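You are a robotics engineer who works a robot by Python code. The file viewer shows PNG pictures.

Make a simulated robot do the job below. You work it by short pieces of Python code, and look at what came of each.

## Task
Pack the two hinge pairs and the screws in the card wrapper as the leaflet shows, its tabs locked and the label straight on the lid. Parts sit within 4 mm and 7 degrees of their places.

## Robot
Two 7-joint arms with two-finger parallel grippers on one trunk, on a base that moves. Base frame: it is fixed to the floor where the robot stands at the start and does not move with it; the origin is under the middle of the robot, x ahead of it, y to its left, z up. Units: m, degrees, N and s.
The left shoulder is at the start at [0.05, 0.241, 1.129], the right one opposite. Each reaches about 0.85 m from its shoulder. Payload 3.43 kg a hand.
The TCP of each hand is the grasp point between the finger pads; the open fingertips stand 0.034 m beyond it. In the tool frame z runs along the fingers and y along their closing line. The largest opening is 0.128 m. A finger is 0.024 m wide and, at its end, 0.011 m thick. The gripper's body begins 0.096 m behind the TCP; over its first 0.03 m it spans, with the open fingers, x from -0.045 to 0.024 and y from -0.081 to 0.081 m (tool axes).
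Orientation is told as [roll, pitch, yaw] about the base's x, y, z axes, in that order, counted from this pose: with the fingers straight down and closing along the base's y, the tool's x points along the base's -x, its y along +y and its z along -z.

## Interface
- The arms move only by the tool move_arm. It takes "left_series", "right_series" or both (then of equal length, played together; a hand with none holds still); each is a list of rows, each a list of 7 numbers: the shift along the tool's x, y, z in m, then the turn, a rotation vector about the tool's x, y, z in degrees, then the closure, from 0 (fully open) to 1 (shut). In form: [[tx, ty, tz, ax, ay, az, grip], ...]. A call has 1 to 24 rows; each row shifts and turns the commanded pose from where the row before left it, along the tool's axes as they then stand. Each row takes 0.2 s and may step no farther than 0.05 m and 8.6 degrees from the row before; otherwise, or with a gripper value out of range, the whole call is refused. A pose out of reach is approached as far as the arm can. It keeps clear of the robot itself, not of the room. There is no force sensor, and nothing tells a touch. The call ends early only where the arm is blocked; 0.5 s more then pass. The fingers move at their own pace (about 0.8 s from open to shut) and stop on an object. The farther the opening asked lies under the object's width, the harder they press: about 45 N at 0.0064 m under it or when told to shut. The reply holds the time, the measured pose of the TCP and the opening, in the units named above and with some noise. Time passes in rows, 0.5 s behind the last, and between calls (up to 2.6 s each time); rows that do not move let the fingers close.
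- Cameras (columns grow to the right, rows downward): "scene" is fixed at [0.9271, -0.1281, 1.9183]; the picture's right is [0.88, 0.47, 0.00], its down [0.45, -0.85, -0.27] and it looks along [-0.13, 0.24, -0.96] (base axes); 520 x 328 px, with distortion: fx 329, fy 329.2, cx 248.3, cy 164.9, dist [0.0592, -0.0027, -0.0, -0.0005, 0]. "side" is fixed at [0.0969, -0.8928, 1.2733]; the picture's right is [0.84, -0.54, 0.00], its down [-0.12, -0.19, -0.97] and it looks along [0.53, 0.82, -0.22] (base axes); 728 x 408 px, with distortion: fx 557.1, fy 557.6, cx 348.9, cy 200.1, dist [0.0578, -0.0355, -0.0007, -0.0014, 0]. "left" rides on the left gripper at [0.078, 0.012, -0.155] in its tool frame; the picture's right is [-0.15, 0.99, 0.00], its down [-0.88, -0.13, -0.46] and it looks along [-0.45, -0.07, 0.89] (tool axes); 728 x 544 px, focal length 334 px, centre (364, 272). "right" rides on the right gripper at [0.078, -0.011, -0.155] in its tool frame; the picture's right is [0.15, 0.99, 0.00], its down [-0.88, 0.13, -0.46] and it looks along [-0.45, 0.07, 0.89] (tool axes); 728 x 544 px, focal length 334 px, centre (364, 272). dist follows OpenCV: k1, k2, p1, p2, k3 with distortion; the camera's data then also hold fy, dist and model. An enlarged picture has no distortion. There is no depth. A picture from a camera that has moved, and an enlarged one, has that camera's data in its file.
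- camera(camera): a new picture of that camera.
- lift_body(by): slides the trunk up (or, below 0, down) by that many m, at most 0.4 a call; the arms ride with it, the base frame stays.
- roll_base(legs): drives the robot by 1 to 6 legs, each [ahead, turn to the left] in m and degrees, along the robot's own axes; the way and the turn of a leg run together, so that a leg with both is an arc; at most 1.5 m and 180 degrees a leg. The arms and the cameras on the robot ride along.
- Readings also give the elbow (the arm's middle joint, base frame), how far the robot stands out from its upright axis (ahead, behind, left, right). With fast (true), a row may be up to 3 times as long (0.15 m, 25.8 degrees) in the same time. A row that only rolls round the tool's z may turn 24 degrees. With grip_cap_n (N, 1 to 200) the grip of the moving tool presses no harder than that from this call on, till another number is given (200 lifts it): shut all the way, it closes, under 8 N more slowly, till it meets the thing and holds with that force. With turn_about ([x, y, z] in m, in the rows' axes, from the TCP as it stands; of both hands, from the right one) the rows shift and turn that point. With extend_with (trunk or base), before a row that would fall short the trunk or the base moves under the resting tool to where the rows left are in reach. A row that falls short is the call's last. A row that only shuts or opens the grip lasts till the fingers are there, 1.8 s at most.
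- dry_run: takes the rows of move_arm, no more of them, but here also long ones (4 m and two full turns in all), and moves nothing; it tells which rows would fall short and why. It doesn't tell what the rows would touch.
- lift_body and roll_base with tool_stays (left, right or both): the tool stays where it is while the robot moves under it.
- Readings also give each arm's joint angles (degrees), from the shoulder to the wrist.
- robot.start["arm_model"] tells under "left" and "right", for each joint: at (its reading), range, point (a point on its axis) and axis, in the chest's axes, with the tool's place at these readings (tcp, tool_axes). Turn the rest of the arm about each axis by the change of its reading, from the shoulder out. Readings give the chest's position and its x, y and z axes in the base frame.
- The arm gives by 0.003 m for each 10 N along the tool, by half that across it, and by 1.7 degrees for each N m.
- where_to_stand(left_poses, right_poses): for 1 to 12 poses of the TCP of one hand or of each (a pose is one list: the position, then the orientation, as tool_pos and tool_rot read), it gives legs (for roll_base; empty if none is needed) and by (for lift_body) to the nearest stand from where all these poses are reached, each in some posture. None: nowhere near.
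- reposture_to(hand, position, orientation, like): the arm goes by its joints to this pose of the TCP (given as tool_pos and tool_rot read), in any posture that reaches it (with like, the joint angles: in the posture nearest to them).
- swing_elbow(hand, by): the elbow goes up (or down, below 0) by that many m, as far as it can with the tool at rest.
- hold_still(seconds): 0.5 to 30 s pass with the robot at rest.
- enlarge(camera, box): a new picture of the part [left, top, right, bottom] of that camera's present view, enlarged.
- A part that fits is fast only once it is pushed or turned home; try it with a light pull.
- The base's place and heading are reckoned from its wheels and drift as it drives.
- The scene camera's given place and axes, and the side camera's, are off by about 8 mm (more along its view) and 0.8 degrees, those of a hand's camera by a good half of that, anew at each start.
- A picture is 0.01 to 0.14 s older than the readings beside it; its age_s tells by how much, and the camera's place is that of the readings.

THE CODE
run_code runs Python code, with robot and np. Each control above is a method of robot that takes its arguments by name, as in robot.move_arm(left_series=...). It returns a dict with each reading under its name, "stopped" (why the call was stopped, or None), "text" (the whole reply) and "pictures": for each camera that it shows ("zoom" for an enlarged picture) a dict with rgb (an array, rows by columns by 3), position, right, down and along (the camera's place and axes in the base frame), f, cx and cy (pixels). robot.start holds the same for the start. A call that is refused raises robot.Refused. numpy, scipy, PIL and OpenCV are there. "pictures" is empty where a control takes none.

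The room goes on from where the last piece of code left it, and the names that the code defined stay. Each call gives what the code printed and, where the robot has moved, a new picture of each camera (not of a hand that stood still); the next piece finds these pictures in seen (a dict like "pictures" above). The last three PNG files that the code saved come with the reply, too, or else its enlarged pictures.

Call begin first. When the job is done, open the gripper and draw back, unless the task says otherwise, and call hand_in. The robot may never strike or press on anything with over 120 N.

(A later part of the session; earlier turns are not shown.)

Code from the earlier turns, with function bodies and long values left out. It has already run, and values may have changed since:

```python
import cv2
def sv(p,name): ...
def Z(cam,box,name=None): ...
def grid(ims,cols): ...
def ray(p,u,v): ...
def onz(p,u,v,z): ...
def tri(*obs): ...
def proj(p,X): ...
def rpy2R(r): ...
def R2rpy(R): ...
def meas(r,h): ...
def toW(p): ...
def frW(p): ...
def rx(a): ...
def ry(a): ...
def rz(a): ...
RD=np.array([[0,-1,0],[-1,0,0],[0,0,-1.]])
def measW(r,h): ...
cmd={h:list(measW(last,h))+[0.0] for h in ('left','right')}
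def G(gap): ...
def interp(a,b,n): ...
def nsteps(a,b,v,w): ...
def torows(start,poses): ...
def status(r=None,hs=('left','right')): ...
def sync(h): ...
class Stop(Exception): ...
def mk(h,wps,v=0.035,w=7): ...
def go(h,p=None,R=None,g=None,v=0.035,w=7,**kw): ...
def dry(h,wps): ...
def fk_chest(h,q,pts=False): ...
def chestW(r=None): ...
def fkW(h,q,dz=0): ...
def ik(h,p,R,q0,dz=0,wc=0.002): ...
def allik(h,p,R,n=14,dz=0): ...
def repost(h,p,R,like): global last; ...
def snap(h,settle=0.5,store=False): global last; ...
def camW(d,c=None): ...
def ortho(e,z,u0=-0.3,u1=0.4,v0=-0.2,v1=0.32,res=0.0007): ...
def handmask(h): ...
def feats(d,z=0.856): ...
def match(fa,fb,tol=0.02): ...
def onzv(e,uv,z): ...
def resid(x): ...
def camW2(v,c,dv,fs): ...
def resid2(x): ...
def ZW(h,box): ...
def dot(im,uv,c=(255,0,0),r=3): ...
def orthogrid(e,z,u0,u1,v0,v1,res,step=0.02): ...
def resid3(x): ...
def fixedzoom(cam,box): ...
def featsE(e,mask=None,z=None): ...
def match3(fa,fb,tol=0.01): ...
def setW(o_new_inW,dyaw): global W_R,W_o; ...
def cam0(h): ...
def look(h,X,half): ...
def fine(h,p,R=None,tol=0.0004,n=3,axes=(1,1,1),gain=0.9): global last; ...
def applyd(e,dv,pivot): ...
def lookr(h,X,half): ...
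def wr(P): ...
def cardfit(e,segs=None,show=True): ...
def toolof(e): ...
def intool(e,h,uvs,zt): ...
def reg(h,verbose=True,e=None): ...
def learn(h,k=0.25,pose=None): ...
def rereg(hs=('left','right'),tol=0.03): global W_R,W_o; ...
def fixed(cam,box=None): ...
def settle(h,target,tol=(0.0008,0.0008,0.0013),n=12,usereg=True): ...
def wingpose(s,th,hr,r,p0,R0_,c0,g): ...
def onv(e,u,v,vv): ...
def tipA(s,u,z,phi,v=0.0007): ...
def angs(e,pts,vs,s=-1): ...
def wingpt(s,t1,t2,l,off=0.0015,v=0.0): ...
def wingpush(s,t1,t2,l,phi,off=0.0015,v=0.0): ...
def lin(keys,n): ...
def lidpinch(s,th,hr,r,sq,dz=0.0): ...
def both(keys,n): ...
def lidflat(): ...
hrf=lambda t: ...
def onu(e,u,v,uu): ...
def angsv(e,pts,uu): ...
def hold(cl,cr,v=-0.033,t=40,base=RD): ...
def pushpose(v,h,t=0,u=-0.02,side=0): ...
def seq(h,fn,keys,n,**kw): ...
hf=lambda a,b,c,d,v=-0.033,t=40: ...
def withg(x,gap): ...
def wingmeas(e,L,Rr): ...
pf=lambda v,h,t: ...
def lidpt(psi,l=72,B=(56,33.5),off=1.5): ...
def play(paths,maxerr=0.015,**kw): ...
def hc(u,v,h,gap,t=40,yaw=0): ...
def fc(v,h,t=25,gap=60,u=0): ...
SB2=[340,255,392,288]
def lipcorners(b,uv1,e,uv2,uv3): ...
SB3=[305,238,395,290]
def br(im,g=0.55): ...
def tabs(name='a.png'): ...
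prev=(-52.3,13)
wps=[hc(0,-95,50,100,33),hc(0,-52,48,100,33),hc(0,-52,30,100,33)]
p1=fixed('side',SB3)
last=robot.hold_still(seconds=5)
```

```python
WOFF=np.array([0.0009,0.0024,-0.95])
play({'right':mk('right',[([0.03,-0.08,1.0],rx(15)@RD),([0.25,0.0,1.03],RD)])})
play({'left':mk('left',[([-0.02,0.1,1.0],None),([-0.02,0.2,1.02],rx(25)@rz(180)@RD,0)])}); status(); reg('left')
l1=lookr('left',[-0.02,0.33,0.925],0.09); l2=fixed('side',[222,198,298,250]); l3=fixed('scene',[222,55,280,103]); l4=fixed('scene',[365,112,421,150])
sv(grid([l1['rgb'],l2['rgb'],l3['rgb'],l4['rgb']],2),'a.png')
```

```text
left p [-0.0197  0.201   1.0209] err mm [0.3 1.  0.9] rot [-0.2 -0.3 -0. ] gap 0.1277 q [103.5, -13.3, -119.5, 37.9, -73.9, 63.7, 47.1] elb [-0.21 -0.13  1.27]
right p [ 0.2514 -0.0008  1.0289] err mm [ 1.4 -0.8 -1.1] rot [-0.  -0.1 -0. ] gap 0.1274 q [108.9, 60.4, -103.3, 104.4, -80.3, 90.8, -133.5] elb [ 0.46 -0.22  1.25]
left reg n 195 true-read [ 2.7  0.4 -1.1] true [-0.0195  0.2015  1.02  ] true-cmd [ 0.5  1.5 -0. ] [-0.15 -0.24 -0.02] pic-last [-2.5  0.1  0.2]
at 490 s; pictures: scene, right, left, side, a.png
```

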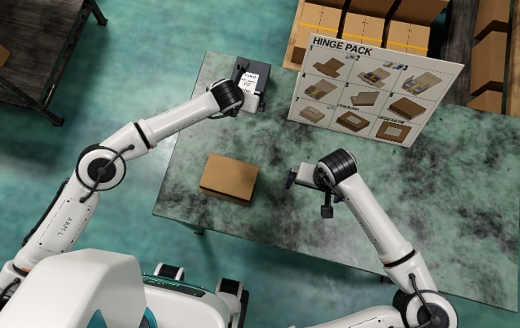

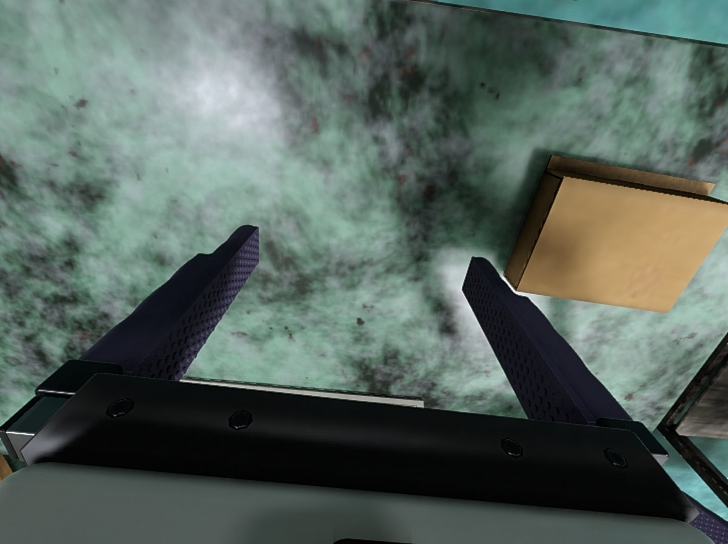

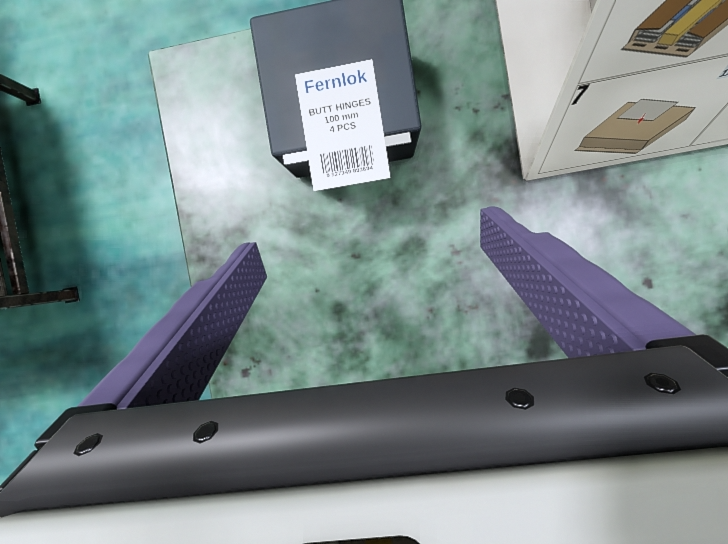

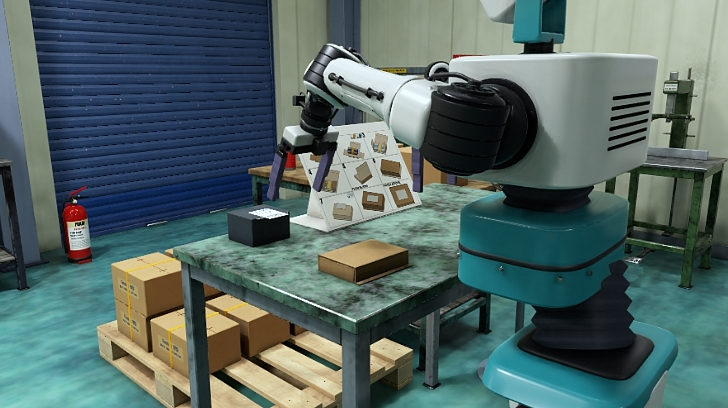

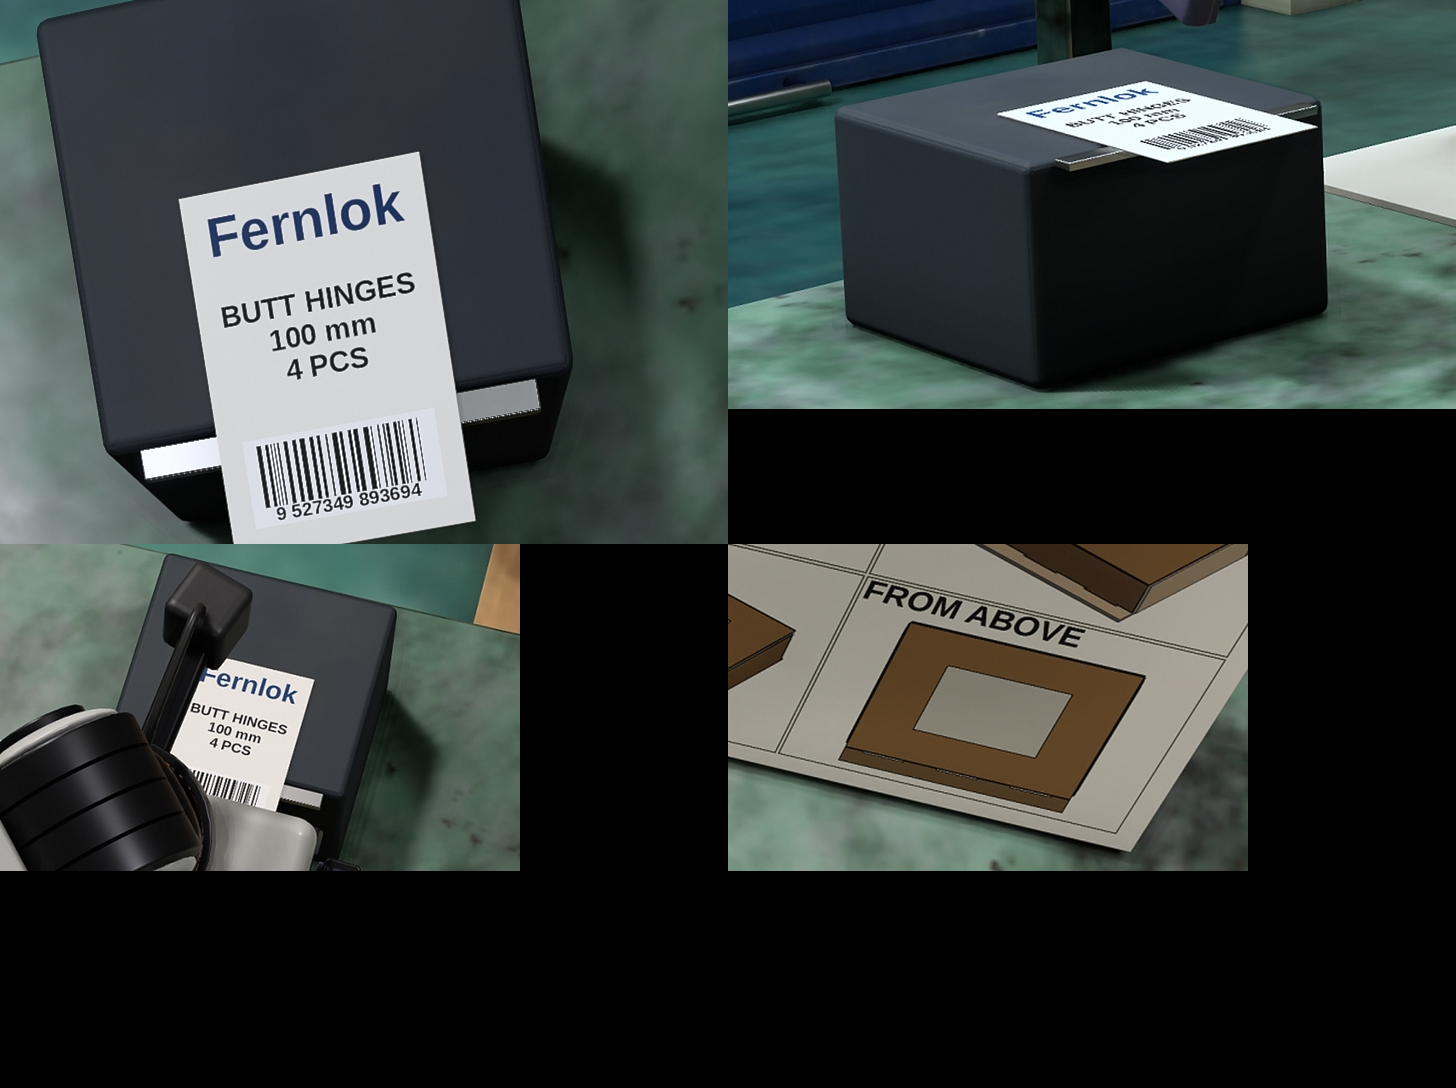

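```python
LP=[]
for a,b_ in [((179,199),(997-728,114)),((419,152),(1148-728,81)),((475,521),(1318-728,127))]:
    X,er=tri((l1,a[0]+.5,a[1]+.5),(l2,b_[0]+.5,b_[1]+.5)); LP.append(X); print(X,er)
LP=np.array(LP); zl=LP[:,2].mean(); print(onz(l2,1167.5-728,163.5,zl))
print('w',np.linalg.norm(LP[1]-LP[0]),'l',np.linalg.norm(LP[2]-LP[1]),'ang',np.degrees(np.arctan2(*(LP[1]-LP[2])[1::-1])))
for a,b_ in [((145,479),(1070-728,166)),((541,408),(1319-728,107)),((105,447),(1030-728,170))]:
    print('bar/disp',*tri((l1,a[0]+.5,a[1]+.5),(l2,b_[0]+.5,b_[1]+.5)))
src=np.float32([(911,622),(1146,676),(1074,797),(846,744)]); dst=np.float32([(-83.5,59),(83.5,59),(83.5,-59),(-83.5,-59)])
H=cv2.getPerspectiveTransform(src,dst); print(cv2.perspectiveTransform(np.float32([[(948,666),(1073,695),(1036,758),(913,729)]]),H))
```

```text
[-0.0598  0.355   0.926 ] [0.0001, 0.0001]
[0.0005 0.3551 0.9264] [0.0003, 0.0003]
[0.0016 0.2654 0.9261] [0.0, 0.0]
[-0.0596  0.2638  0.9262]
w 0.06030078961611061 l 0.08969743621438882 ang 90.66174362089157
bar/disp [-0.0786  0.289   0.9243] [0.0003, 0.0003]
bar/disp [0.0215 0.2902 0.9248] [0.0002, 0.0002]
bar/disp [-0.0875  0.2986  0.9232] [0.0007, 0.0007]
[[[-44.8126  29.0916]
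  [ 44.7786  28.9305]
  [ 44.5011 -32.539 ]
  [-45.1606 -32.1197]]]
at 490 s; pictures: none, as the robot has not moved
```

```python
print(dry('right',[([0.36,0.08,1.0],rx(30)@RD)]))
go('right',[0.36,0.08,1.0],rx(30)@RD); e=cam0('right')
X=onz(fixed('scene'),393,131,0.895); z=look('right',[0.42,0.29,0.895],0.09); sv(z['rgb'][::-1,::-1].copy(),'a.png')
def Rflat(dirdeg,tilt,side):
    """fingers along heading dirdeg, tipped down by tilt, closing line vertical; side=+1 camera on the fingers' left"""
    zz=np.array([np.cos(np.radians(dirdeg))*np.cos(np.radians(tilt)),np.sin(np.radians(dirdeg))*np.cos(np.radians(tilt)),-np.sin(np.radians(tilt))])
    xx=side*np.array([-np.sin(np.radians(dirdeg)),np.cos(np.radians(dirdeg)),0]); return np.stack([xx,np.cross(zz,xx),zz],1)
for side in(1,-1):
    print('pick',side); allik('left',[-0.029,0.25,0.93],Rflat(90.6,7,side),n=10)
    print('place',side); allik('left',[-0.06,0.0,0.915],Rflat(-1,14,side),n=10)
```

```text
every row is in reach
pick 1
   [ 51.  -5. -72.  52. -41. -51.   6.] margin 18 elbow [-0.24 -0.18  1.02]
   [  57.   -4.  -83.   52.  147.   54. -169.] margin 3 elbow [-0.25 -0.17  1.04]
place 1
   [ 48.  36. -68.  80. -42.  52.  -2.] margin 59 elbow [-0.45 -0.24  1.04]
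   [  27.   18.  -26.   80.  100.  -76. -168.] margin 4 elbow [-0.37 -0.28  0.95]
pick -1
   [  68.   -5. -107.   52.  -15.  -59. -155.] margin 17 elbow [-0.25 -0.14  1.09]
   [ 44.  -9. -56.  52. 127.  44.  -2.] margin 14 elbow [-0.23 -0.21  0.99]
place -1
   [ 30.  23. -34.  80. 107. -70.  11.] margin 45 elbow [-0.39 -0.28  0.96]
   [  77.   35. -115.   80.    8.   45.  146.] margin 26 elbow [-0.45 -0.18  1.14]
   [  88.   29. -134.   80. -148.  -49.  -48.] margin 13 elbow [-0.43 -0.16  1.18]
   [  28.   21.  -30.   80.  -76.   73. -169.] margin 3 elbow [-0.38 -0.28  0.96]
at 491 s; pictures: scene, right, side, a.png
```

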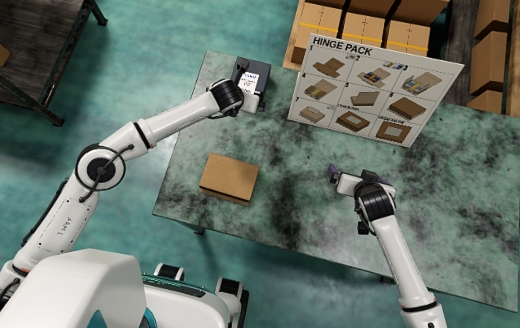

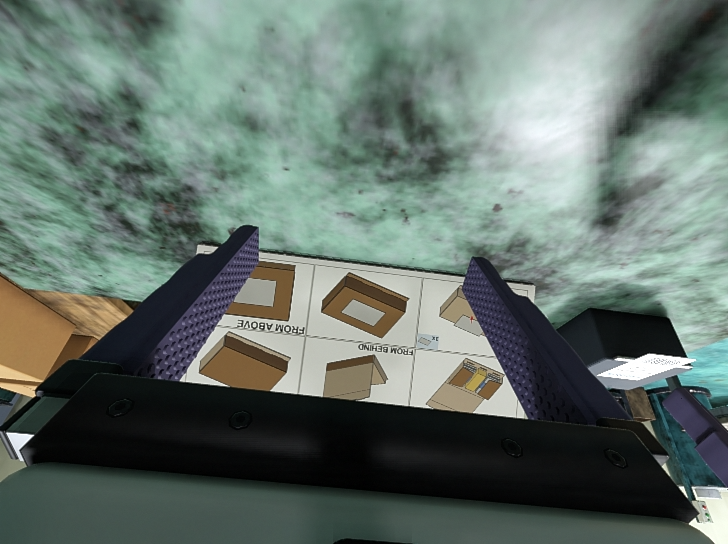

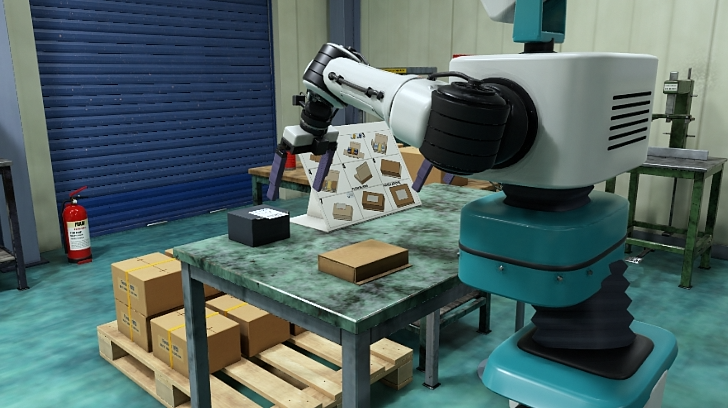

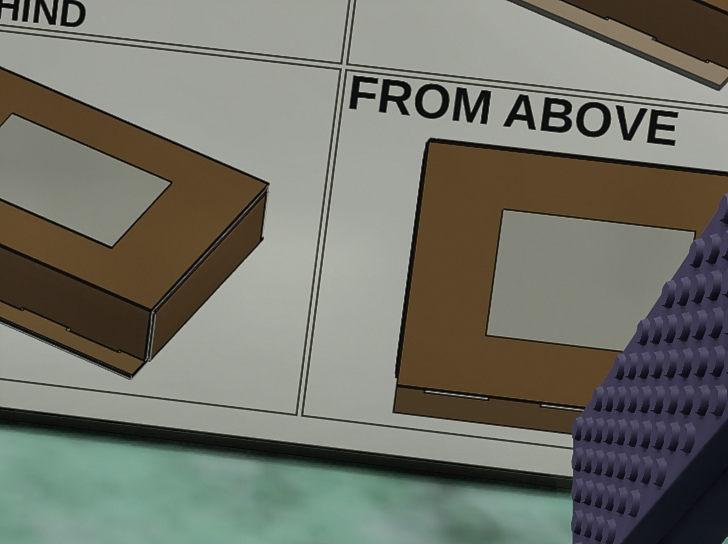

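```python
go('right',[0.45,0.08,1.0]); z=look('right',[0.465,0.29,0.895],0.07); sv(z['rgb'][::-1,::-1].copy(),'a.png')
```

```text
at 492 s; pictures: scene, right, side, a.png
```

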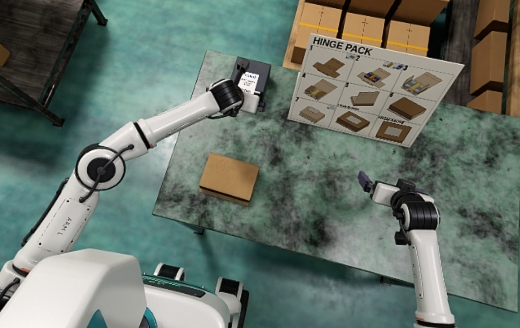

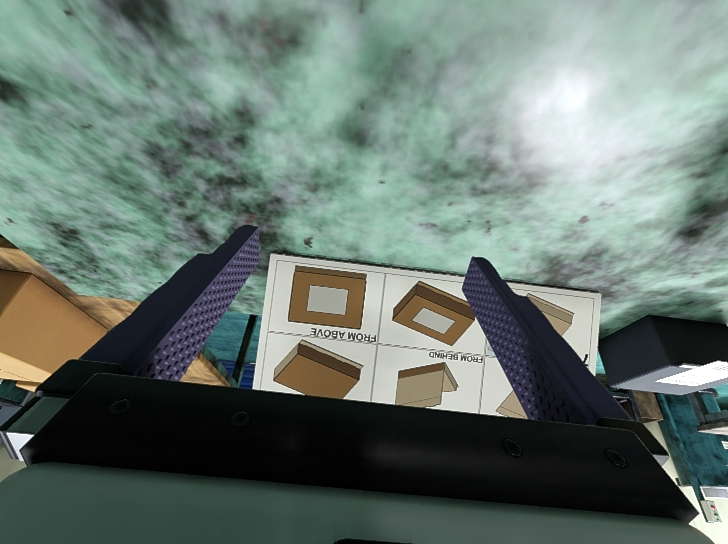

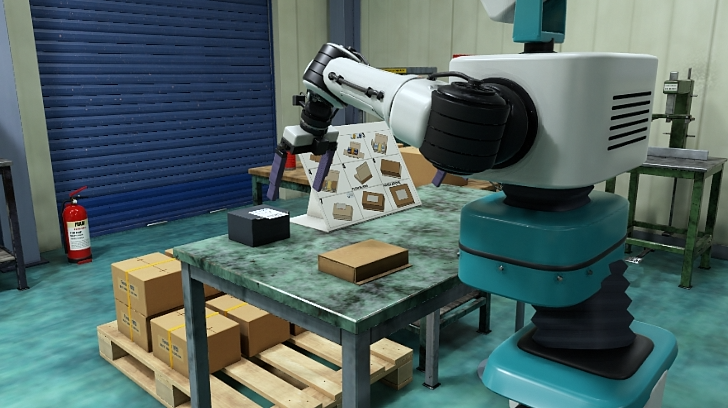

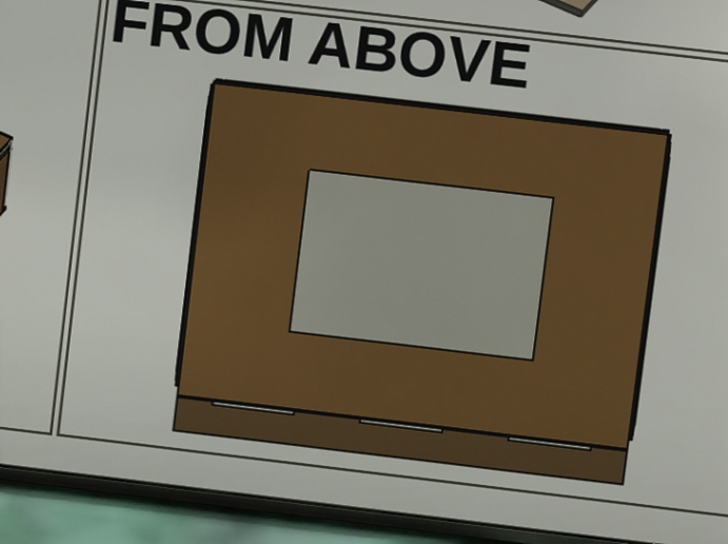

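```python
status()
```

```text
left p [-0.02    0.2012  1.0212] err mm [-0.   1.2  1.2] rot [ 0.  -0.3 -0. ] gap 0.1277 q [103.6, -13.1, -119.5, 38.1, -74.0, 63.5, 47.2] elb [-0.21 -0.13  1.27]
right p [0.449  0.08   0.9983] err mm [-1.   0.  -1.7] rot [ 0.1 -0.2  0.2] gap 0.1274 q [102.3, 84.7, -103.8, 96.5, -97.8, 59.4, -162.6] elb [ 0.51 -0.33  1.21]
at 492 s; pictures: none, as the robot has not moved
```

```python
a=fixed('side'); b=fixed('scene'); c=cam0('left')
sv(grid([br(a['rgb']),br(cv2.resize(b['rgb'],(728,459)))],1),'a.png'); sv(c['rgb'],'b.png')
e=fixed('side',[200,180,400,295]); sv(br(e['rgb']),'c.png')
```

```text
at 492 s; pictures: a.png, b.png, c.png
```

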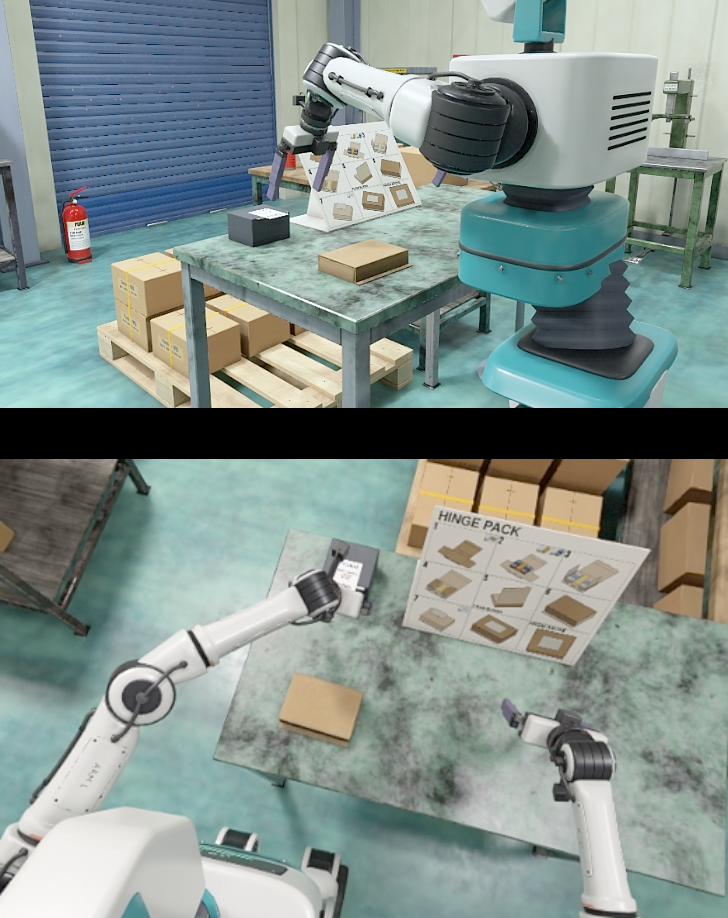

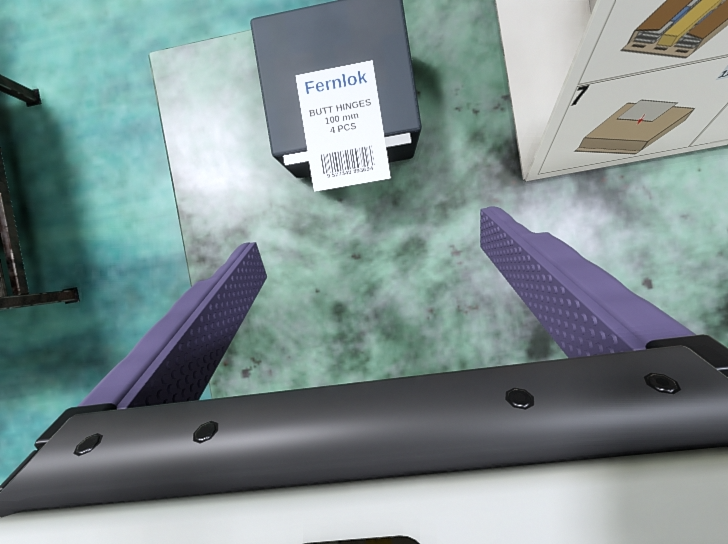

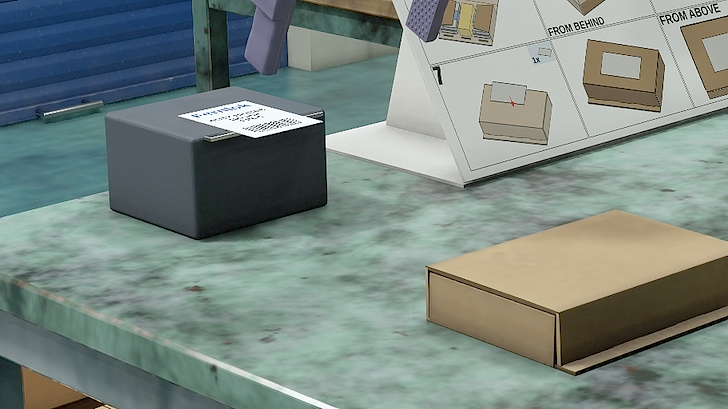

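```python
Rp=Rflat(90.6,7,1)
for p in [(-0.029,0.20,1.05),(-0.029,0.249,0.93)]:
    print(p); o=allik('left',np.array(p),Rp,n=16)
Rq=Rflat(-1,14,1)
print('place'); o=allik('left',np.array([-0.058,0.004,0.913]),Rq,n=16)
print('place high'); o=allik('left',np.array([-0.058,0.004,1.0]),Rq,n=16)
# joint-space path of the change of posture
q0=np.array(last['left_joint angles'],float)
q1,e,m=ik('left',np.array([-0.029,0.20,1.05]),Rp,np.array([51,-5,-72,52,-41,-51,6.]))
print(q1,e,m)
for s in np.linspace(0,1,9):
    a,T,P=fkW('left',q0+(q1-q0)*s)
    print(round(s,2),np.round(a,3),'tip',np.round(a+T[:,2]*0.034,3),'elb',np.round(P[3],2),'wr',np.round(P[5],2))
```

```text
(-0.029, 0.2, 1.05)
   [ 77.   6. -97.  83.  -8. -75.   8.] margin 29 elbow [-0.31 -0.13  1.13]
   [ 48.  -0. -59.  83. -32. -65. -23.] margin 23 elbow [-0.27 -0.19  1.  ]
   [ 37.  -9. -44.  83. -41. -56. -36.] margin 14 elbow [-0.23 -0.23  0.97]
   [ 104.   -6. -132.   83. -162.   72. -140.] margin 2 elbow [-0.24 -0.12  1.26]
(-0.029, 0.249, 0.93)
   [ 53.  -4. -76.  52. -38. -52.   8.] margin 19 elbow [-0.25 -0.18  1.03]
   [  57.   -4.  -83.   52.  147.   54. -169.] margin 3 elbow [-0.25 -0.17  1.04]
place
   [ 51.  36. -73.  79. -37.  51.  -5.] margin 59 elbow [-0.45 -0.23  1.05]
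   [  27.   17.  -26.   79.  100.  -76. -168.] margin 4 elbow [-0.37 -0.28  0.95]
place high
   [ 59.  41. -73.  90. -38.  49.   7.] margin 54 elbow [-0.48 -0.22  1.08]
   [  33.   21.  -27.   90.  102.  -75. -154.] margin 18 elbow [-0.39 -0.26  0.97]
[ 57.415    4.097  -72.1578  82.9443 -23.6173 -69.5861 -12.2026] 7.914316961798692e-05 27.09697525080136
0.0 [-0.02   0.202  1.021] tip [-0.02   0.217  0.99 ] elb [-0.21 -0.13  1.27] wr [-0.02  0.1   1.23]
0.12 [0.076 0.178 0.989] tip [0.089 0.19  0.96 ] elb [-0.22 -0.13  1.24] wr [-0.01  0.09  1.19]
0.25 [0.153 0.153 0.997] tip [0.176 0.164 0.975] elb [-0.23 -0.12  1.21] wr [-0.01  0.07  1.15]
0.38 [0.198 0.141 1.032] tip [0.227 0.154 1.019] elb [-0.24 -0.12  1.18] wr [-0.    0.05  1.12]
0.5 [0.206 0.147 1.076] tip [0.235 0.164 1.072] elb [-0.25 -0.12  1.15] wr [0.   0.03 1.1 ]
0.62 [0.178 0.168 1.107] tip [0.203 0.19  1.11 ] elb [-0.26 -0.13  1.12] wr [0.   0.01 1.09]
0.75 [0.122 0.192 1.115] tip [0.14  0.221 1.119] elb [-0.27 -0.14  1.1 ] wr [-0.   -0.01  1.08]
0.88 [0.049 0.206 1.094] tip [0.058 0.239 1.096] elb [-0.28 -0.15  1.07] wr [-0.01 -0.02  1.08]
1.0 [-0.029  0.2    1.05 ] tip [-0.029  0.234  1.046] elb [-0.3  -0.16  1.04] wr [-0.03 -0.03  1.08]
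at 492 s; pictures: none, as the robot has not moved
```

```python
print(dry('left',[((-0.05,0.09,1.06),None)]))
go('left',(-0.05,0.09,1.06),None,G(0.03),v=0.03)
status(hs=('left',))
q0=np.array(last['left_joint angles'],float)
tp=np.array([-0.029,0.17,1.04])
q1,e,m=ik('left',tp,Rp,np.array([51,-5,-72,52,-41,-51,6.]))
print(q1,e,m)
for s in np.linspace(0,1,9):
    a,T,P=fkW('left',q0+(q1-q0)*s)
    print(round(s,2),np.round(a,3),'tip',np.round(a+T[:,2]*0.034,3),'elb',np.round(P[3],2),'wr',np.round(P[5],2))
```

```text
every row is in reach
left p [-0.0501  0.0893  1.0604] err mm [-0.1 -0.7  0.4] rot [ 0.2 -0.2 -0.1] gap 0.0301 q [123.2, 2.7, -122.0, 84.0, -76.5, 58.2, 72.0] elb [-0.29 -0.17  1.37]
[ 50.9056   4.4001 -69.5945  88.4371 -28.8088 -71.6249 -15.1707] 8.246091154348416e-05 27.40008641201132
0.0 [-0.05   0.089  1.06 ] tip [-0.05   0.104  1.029] elb [-0.29 -0.16  1.37] wr [-0.05 -0.01  1.27]
0.12 [0.062 0.046 1.032] tip [0.076 0.055 1.002] elb [-0.29 -0.14  1.33] wr [-0.03 -0.02  1.24]
0.25 [0.152 0.008 1.051] tip [0.177 0.013 1.028] elb [-0.29 -0.13  1.28] wr [-0.02 -0.03  1.21]
0.38 [ 0.208 -0.006  1.1  ] tip [ 0.24  -0.001  1.089] elb [-0.29 -0.12  1.24] wr [-0.01 -0.04  1.18]
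0.5 [0.222 0.014 1.154] tip [0.255 0.023 1.154] elb [-0.3  -0.12  1.19] wr [-0.01 -0.05  1.16]
0.62 [0.196 0.061 1.187] tip [0.225 0.078 1.194] elb [-0.3  -0.13  1.15] wr [-0.   -0.05  1.14]
0.75 [0.137 0.118 1.18 ] tip [0.157 0.143 1.189] elb [-0.3  -0.14  1.1 ] wr [-0.01 -0.06  1.12]
0.88 [0.057 0.161 1.128] tip [0.067 0.193 1.133] elb [-0.3  -0.16  1.06] wr [-0.02 -0.06  1.09]
1.0 [-0.029  0.17   1.04 ] tip [-0.029  0.204  1.036] elb [-0.3  -0.19  1.02] wr [-0.03 -0.06  1.07]
at 494 s; pictures: scene, left, side
```

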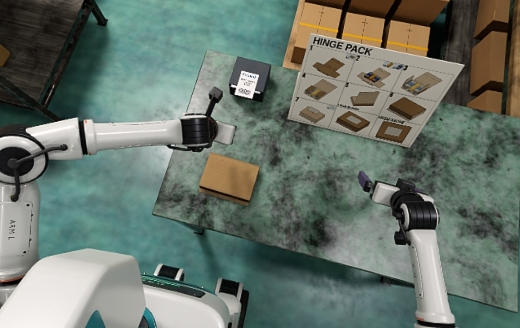

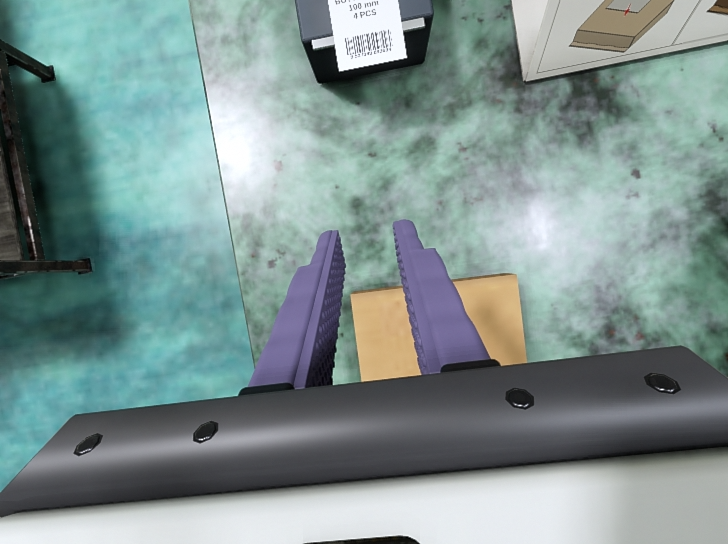

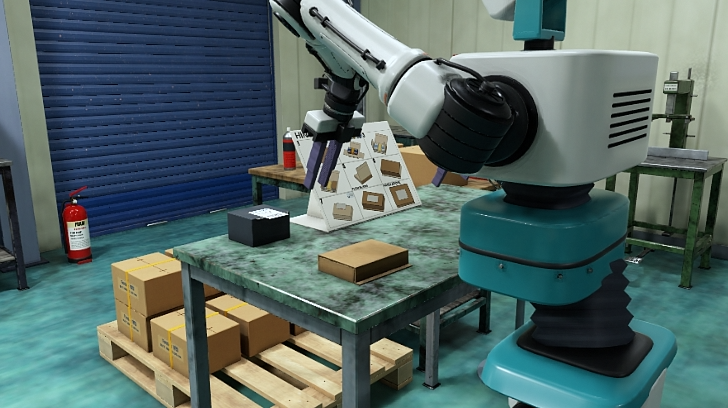

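```python
try:
    repost('left',tp,Rp,q1)
    print(last['text'])
except robot.Refused as ex: print('refused',ex)
```

```text
None
left p [-0.0281  0.1699  1.0406] err mm [ 0.9 -0.1  0.6] rot [ 0.3 -0.1 -0. ] gap 0.0301 q [62.8, 7.3, -83.9, 88.5, -19.6, -76.7, -3.0] elb [-0.31 -0.15  1.07]
clock: 497.9
left_tool_pos: [0.7619, 0.2344, 1.0406]
left_tool_rot: [83.3, -0.1, 10.2]
left_finger_gap: 0.0301
left_joint angles: [62.8, 7.3, -83.9, 88.5, -19.6, -76.7, -3.0]
left_elbow: [0.5357, -0.13, 1.0707]
right_tool_pos: [1.2472, 0.225, 0.9987]
right_tool_rot: [-0.3, -30.1, 99.9]
right_finger_gap: 0.1274
right_joint angles: [102.0, 84.7, -103.9, 96.7, -98.2, 59.0, -162.2]
right_elbow: [1.3755, -0.176, 1.2199]
trunk travel left (down, up): [-0.38, 0.021]
robot x, y, heading: [0.8628, -0.3931, 103.2]
stands out: [0.671, 0.28, 0.315, 0.601]
chest position: [0.8624, -0.3927, 1.2096]
chest axes: [[-0.2265, 0.974, 0.0], [-0.974, -0.2265, 0.0001], [0.0, 0.0, 1.0]]
at 498 s; pictures: scene, left, side
```

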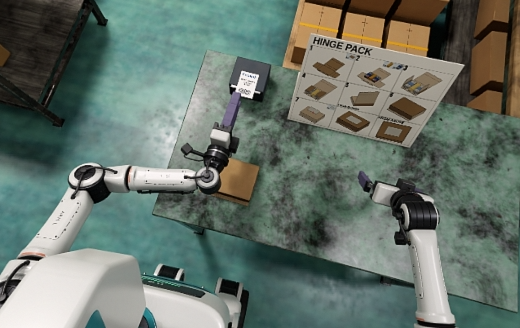

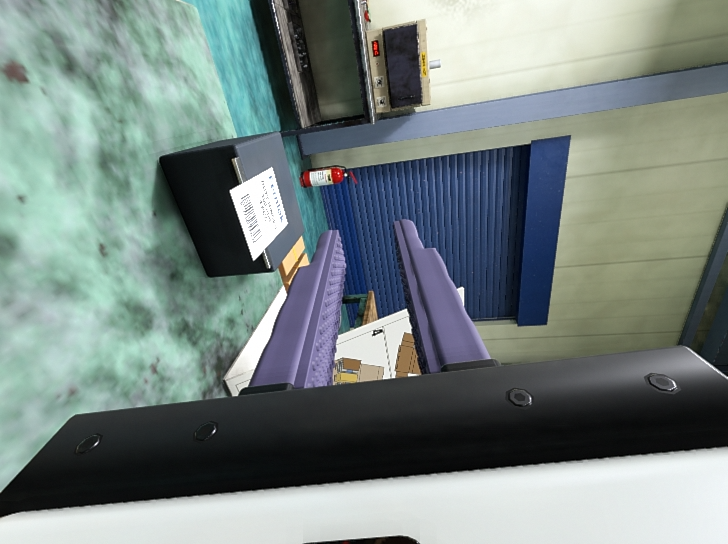

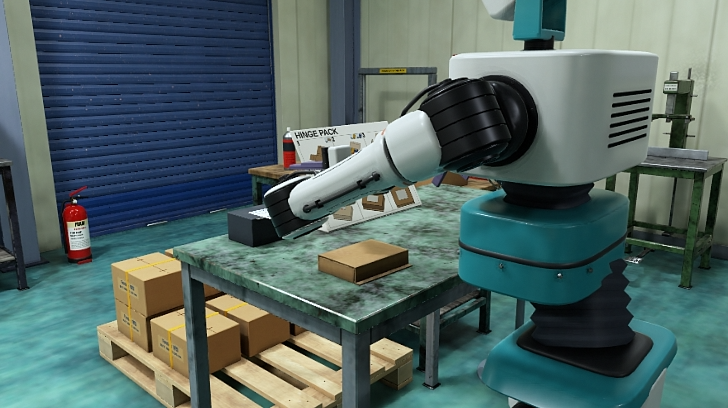

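```python
Rv=rz(90)@rx(35)@RD
print(dry('right',[((0.36,0.06,1.0),rz(45)@rx(33)@RD),((0.24,0.10,0.97),Rv)]))
o=allik('right',np.array([0.24,0.10,0.97]),Rv,n=10)
print(dry('left',[((-0.029,0.20,0.97),None),((-0.029,0.215,0.935),None),((-0.029,0.249,0.93),None)]))
# label in the left picture
e=look('left',(-0.029,0.29,0.926),0.07); sv(e['rgb'],'a.png')
ctr=np.array([-0.0293,0.310,0.926]); dl=np.array([np.cos(np.radians(90.6)),np.sin(np.radians(90.6)),0]); dw=np.array([dl[1],-dl[0],0])
LC=np.array([ctr+a*0.045*dl+b*0.03*dw for a,b in [(-1,-1),(-1,1),(1,1),(1,-1)]])
print(proj(e,LC))
```

```text
right hand would fall short: row 1, 2 (row 1: joint 7 at its end (1 is at the shoulder); short by 0.074 m and 36.0 degrees; another posture of the arm reaches the last pose; with extend_with the robot looks for a place from which the rows are in reach)
   [ 82.  55. -86.  67. -59.  78. 100.] margin 37 elbow [ 0.43 -0.19  1.18]
   [ 68.  53. -61.  67. 107. -86. -76.] margin 29 elbow [ 0.43 -0.2   1.14]
   [ 104.   -5.  124.   67.  -95.  -94. -143.] margin 18 elbow [ 0.18 -0.1   1.27]
   [-65. 137.  29.  67. -12.  63.  79.] margin 1 elbow [ 0.39 -0.17  1.29]
every row is in reach
[[250.8384 151.7615]
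 [357.4831 469.1988]
 [510.5569 303.5302]
 [441.1975  47.1812]]
at 498 s; pictures: scene, side, a.png
```

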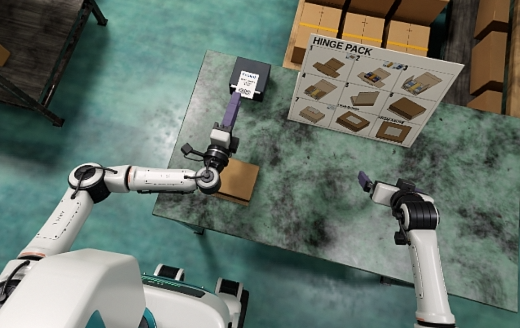

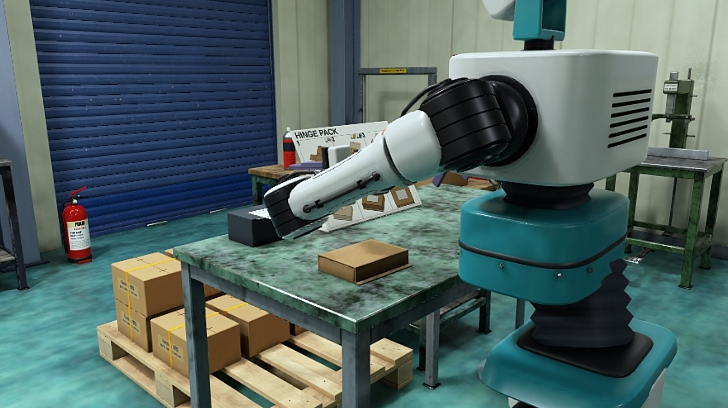

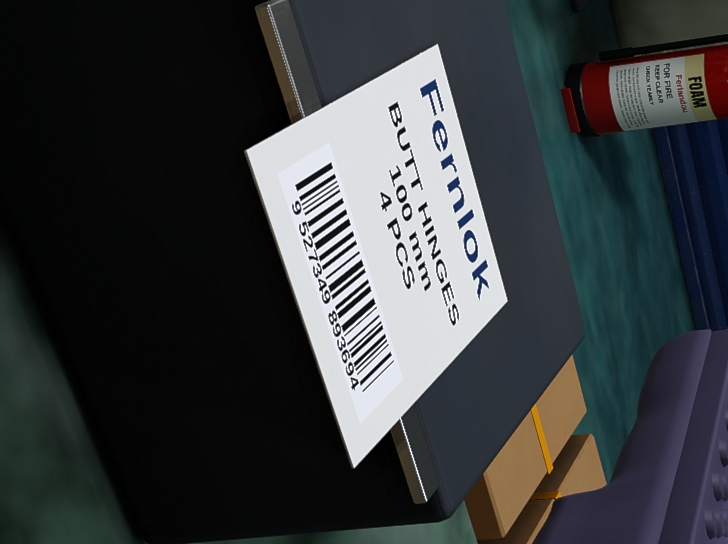

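```python
go('right',(0.42,0.04,1.04),None,None)
q0=np.array(last['right_joint angles'],float)
tp=np.array([0.30,0.06,1.02])
q1,e,m=ik('right',tp,Rv,np.array([82,55,-86,67,-59,78,100.])); print(q1,e,m)
for s in np.linspace(0,1,5):
    a,T,P=fkW('right',q0+(q1-q0)*s)
    print(round(s,2),np.round(a,3),'tip',np.round(a+T[:,2]*0.034,3),'elb',np.round(P[3],2),'wr',np.round(P[5],2))
try: repost('right',tp,Rv,q1)
except robot.Refused as ex: print('refused',ex)
```

```text
[ 88.867   65.7776 -87.5786  72.6143 -56.3582  85.0782  99.1386] 8.717619618383904e-05 29.921834091702152
0.0 [0.422 0.038 1.038] tip [0.422 0.055 1.009] elb [ 0.51 -0.36  1.21] wr [ 0.42 -0.08  1.24]
0.25 [0.404 0.043 1.024] tip [0.401 0.056 0.992] elb [ 0.51 -0.33  1.22] wr [ 0.43 -0.04  1.24]
0.5 [0.376 0.048 1.016] tip [0.368 0.056 0.984] elb [ 0.5  -0.3   1.22] wr [ 0.43 -0.01  1.24]
0.75 [0.34  0.054 1.014] tip [0.326 0.057 0.984] elb [ 0.49 -0.27  1.22] wr [0.44 0.03 1.23]
1.0 [0.3  0.06 1.02] tip [0.28  0.06  0.992] elb [ 0.47 -0.24  1.21] wr [0.44 0.06 1.21]
None
right p [0.3007 0.0595 1.0193] err mm [ 0.7 -0.5 -0.7] rot [-0.   0.   0.2] gap 0.1274 q [89.9, 65.8, -87.7, 72.6, -56.2, 85.8, 99.6] elb [ 0.47 -0.24  1.2 ]
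at 504 s; pictures: scene, right, side
```

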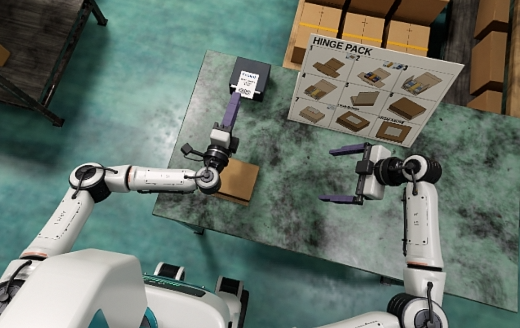

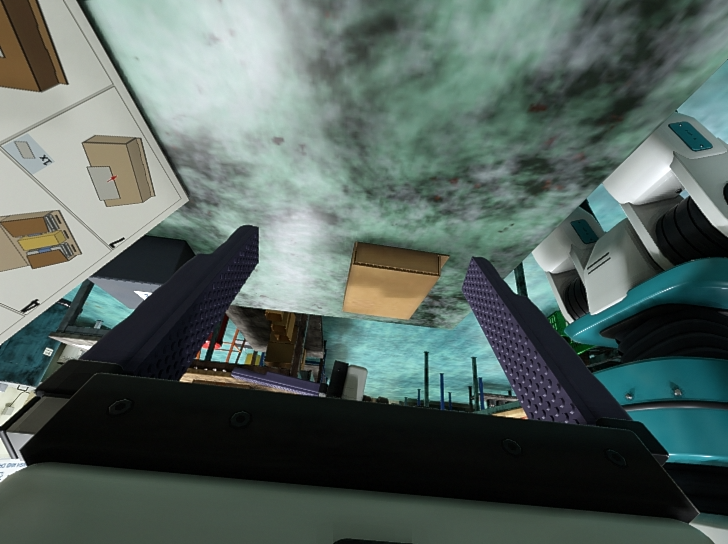

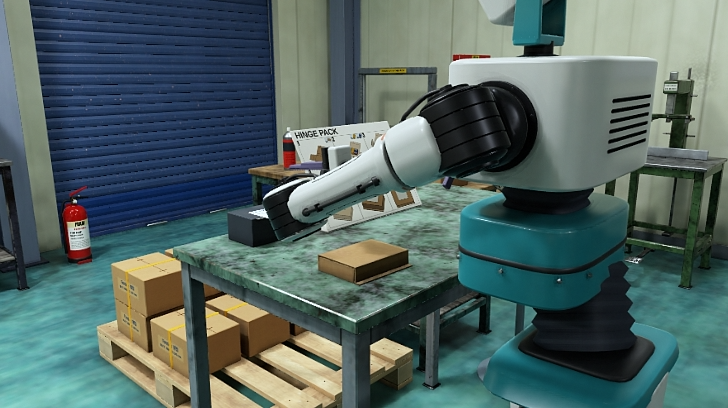

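```python
Rv2=rz(90)@rx(45)@RD
d1=dry('right',[((0.25,0.04,0.925),Rv2)]); print(d1)
if 'every row' in d1: go('right',(0.25,0.04,0.925),Rv2)
go('left',(-0.029,0.215,0.965),v=0.025)
status()
e=look('right',(-0.03,0.06,0.92),0.2); sv(br(e['rgb'][::-1,::-1]),'a.png')
```

```text
every row is in reach
left p [-0.026   0.2153  0.9651] err mm [3.  0.3 0.1] rot [ 0.1 -0.1 -0. ] gap 0.0301 q [58.8, 1.7, -86.0, 68.3, -26.7, -64.2, 6.4] elb [-0.28 -0.16  1.05]
right p [0.2534 0.042  0.9246] err mm [ 3.4  2.  -0.4] rot [-0.2 -0.1  0.2] gap 0.1274 q [73.8, 65.9, -88.5, 76.1, -46.5, 70.3, 89.4] elb [ 0.47 -0.25  1.17]
at 507 s; pictures: scene, right, left, side, a.png
```

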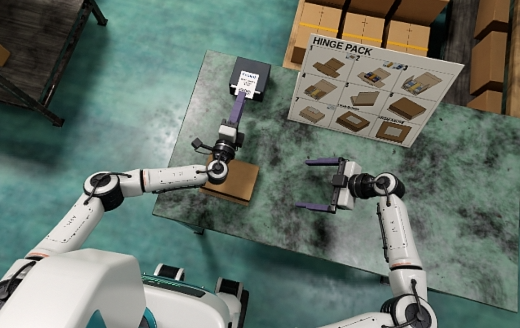

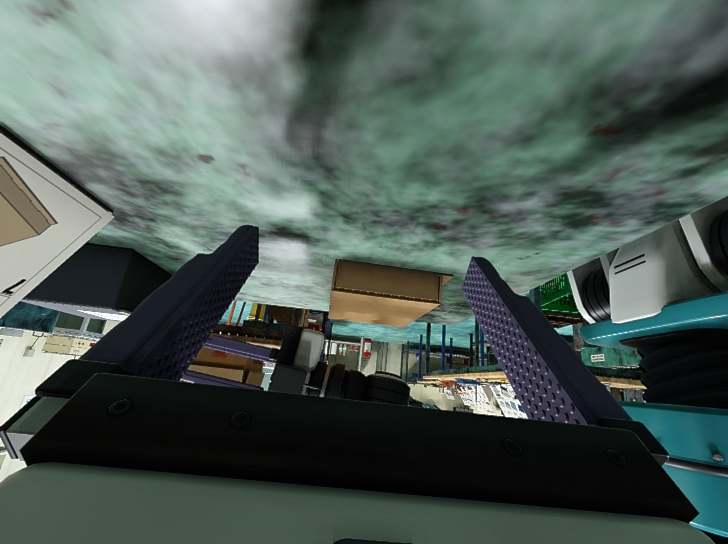

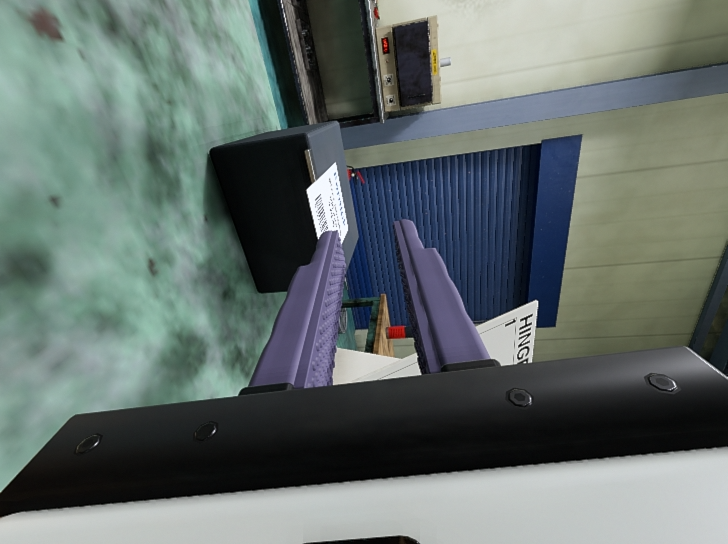

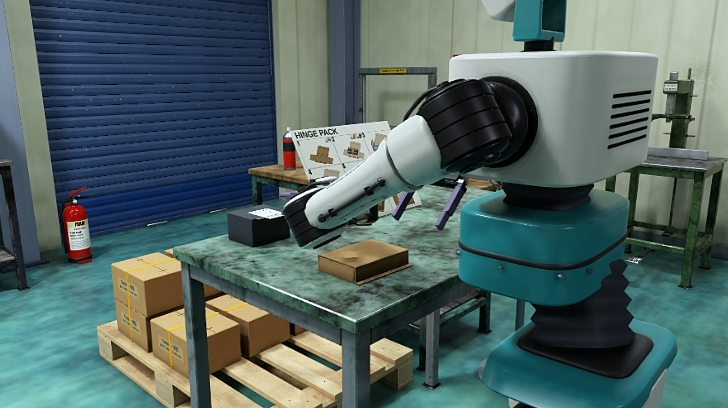

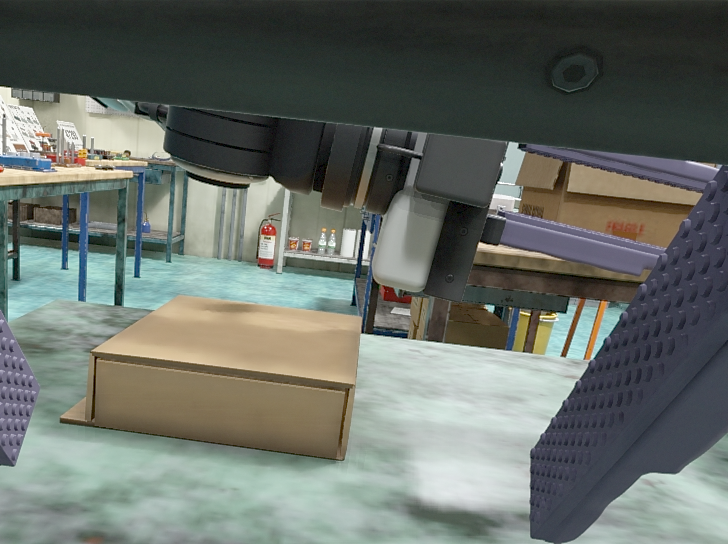

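```python
H_,W_=e['rgb'].shape[:2]
pl,Rl=measW(last,'left')
for nm,(x,y) in dict(wristlow=(225,186),wristlow2=(270,180),fl=(340,208),white_back=(373,265),white_low=(400,291),dark_low=(462,302),lid_back=(356,386),lid_backfar=(360,316)).items():
    X=onu(e,W_-1-x,H_-1-y,-0.02 if 'lid' not in nm else (0.0844 if nm=='lid_back' else -0.0826))
    print(nm,np.round(X,4),'tool',np.round(Rl.T@(X-pl),4))
```

```text
wristlow [-0.02   -0.0188  0.9575] tool [-0.0035 -0.0356 -0.2315]
wristlow2 [-0.02    0.0048  0.963 ] tool [-0.0038 -0.0274 -0.2088]
fl [-0.02    0.0431  0.9528] tool [-0.0042 -0.0329 -0.1695]
white_back [-0.02    0.0643  0.9254] tool [-0.0043 -0.0576 -0.1451]
white_low [-0.02    0.0806  0.9133] tool [-0.0045 -0.0676 -0.1275]
dark_low [-0.02    0.1143  0.9113] tool [-0.0048 -0.0656 -0.0939]
lid_back [0.0844 0.0613 0.8851] tool [-0.1086 -0.0982 -0.1443]
lid_backfar [-0.0826  0.0624  0.8865] tool [ 0.0583 -0.0962 -0.1417]
at 507 s; pictures: none, as the robot has not moved
```

```python
TP=4
Rp=Rflat(90.6,TP,1)
far=ctr+0.045*dl; far[2]=0.9255
def pk(back,up=0): return far-Rp[:,2]*back+np.array([0,0,up])
go('left',pk(0.131,0.015),Rp,v=0.015)
go('left',pk(0.131,0.0),Rp,v=0.008)
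status(hs=('left',))
e=look('right',(-0.03,0.06,0.92),0.2); sv(br(e['rgb'][::-1,::-1]),'a.png')
e2=look('left',(-0.029,0.28,0.926),0.05); sv(br(e2['rgb']),'b.png'); print(proj(e2,LC))
```

```text
left p [-0.0285  0.2233  0.9352] err mm [-0.1 -1.   0.6] rot [ 0.1 -0.1 -0.1] gap 0.0301 q [57.2, -1.1, -89.7, 58.7, -33.4, -60.9, 15.7] elb [-0.27 -0.17  1.04]
[[316.5387  84.0408]
 [390.7065 513.3451]
 [420.7335 277.0893]
 [371.3427 -49.3751]]
at 509 s; pictures: scene, left, side, a.png, b.png
```

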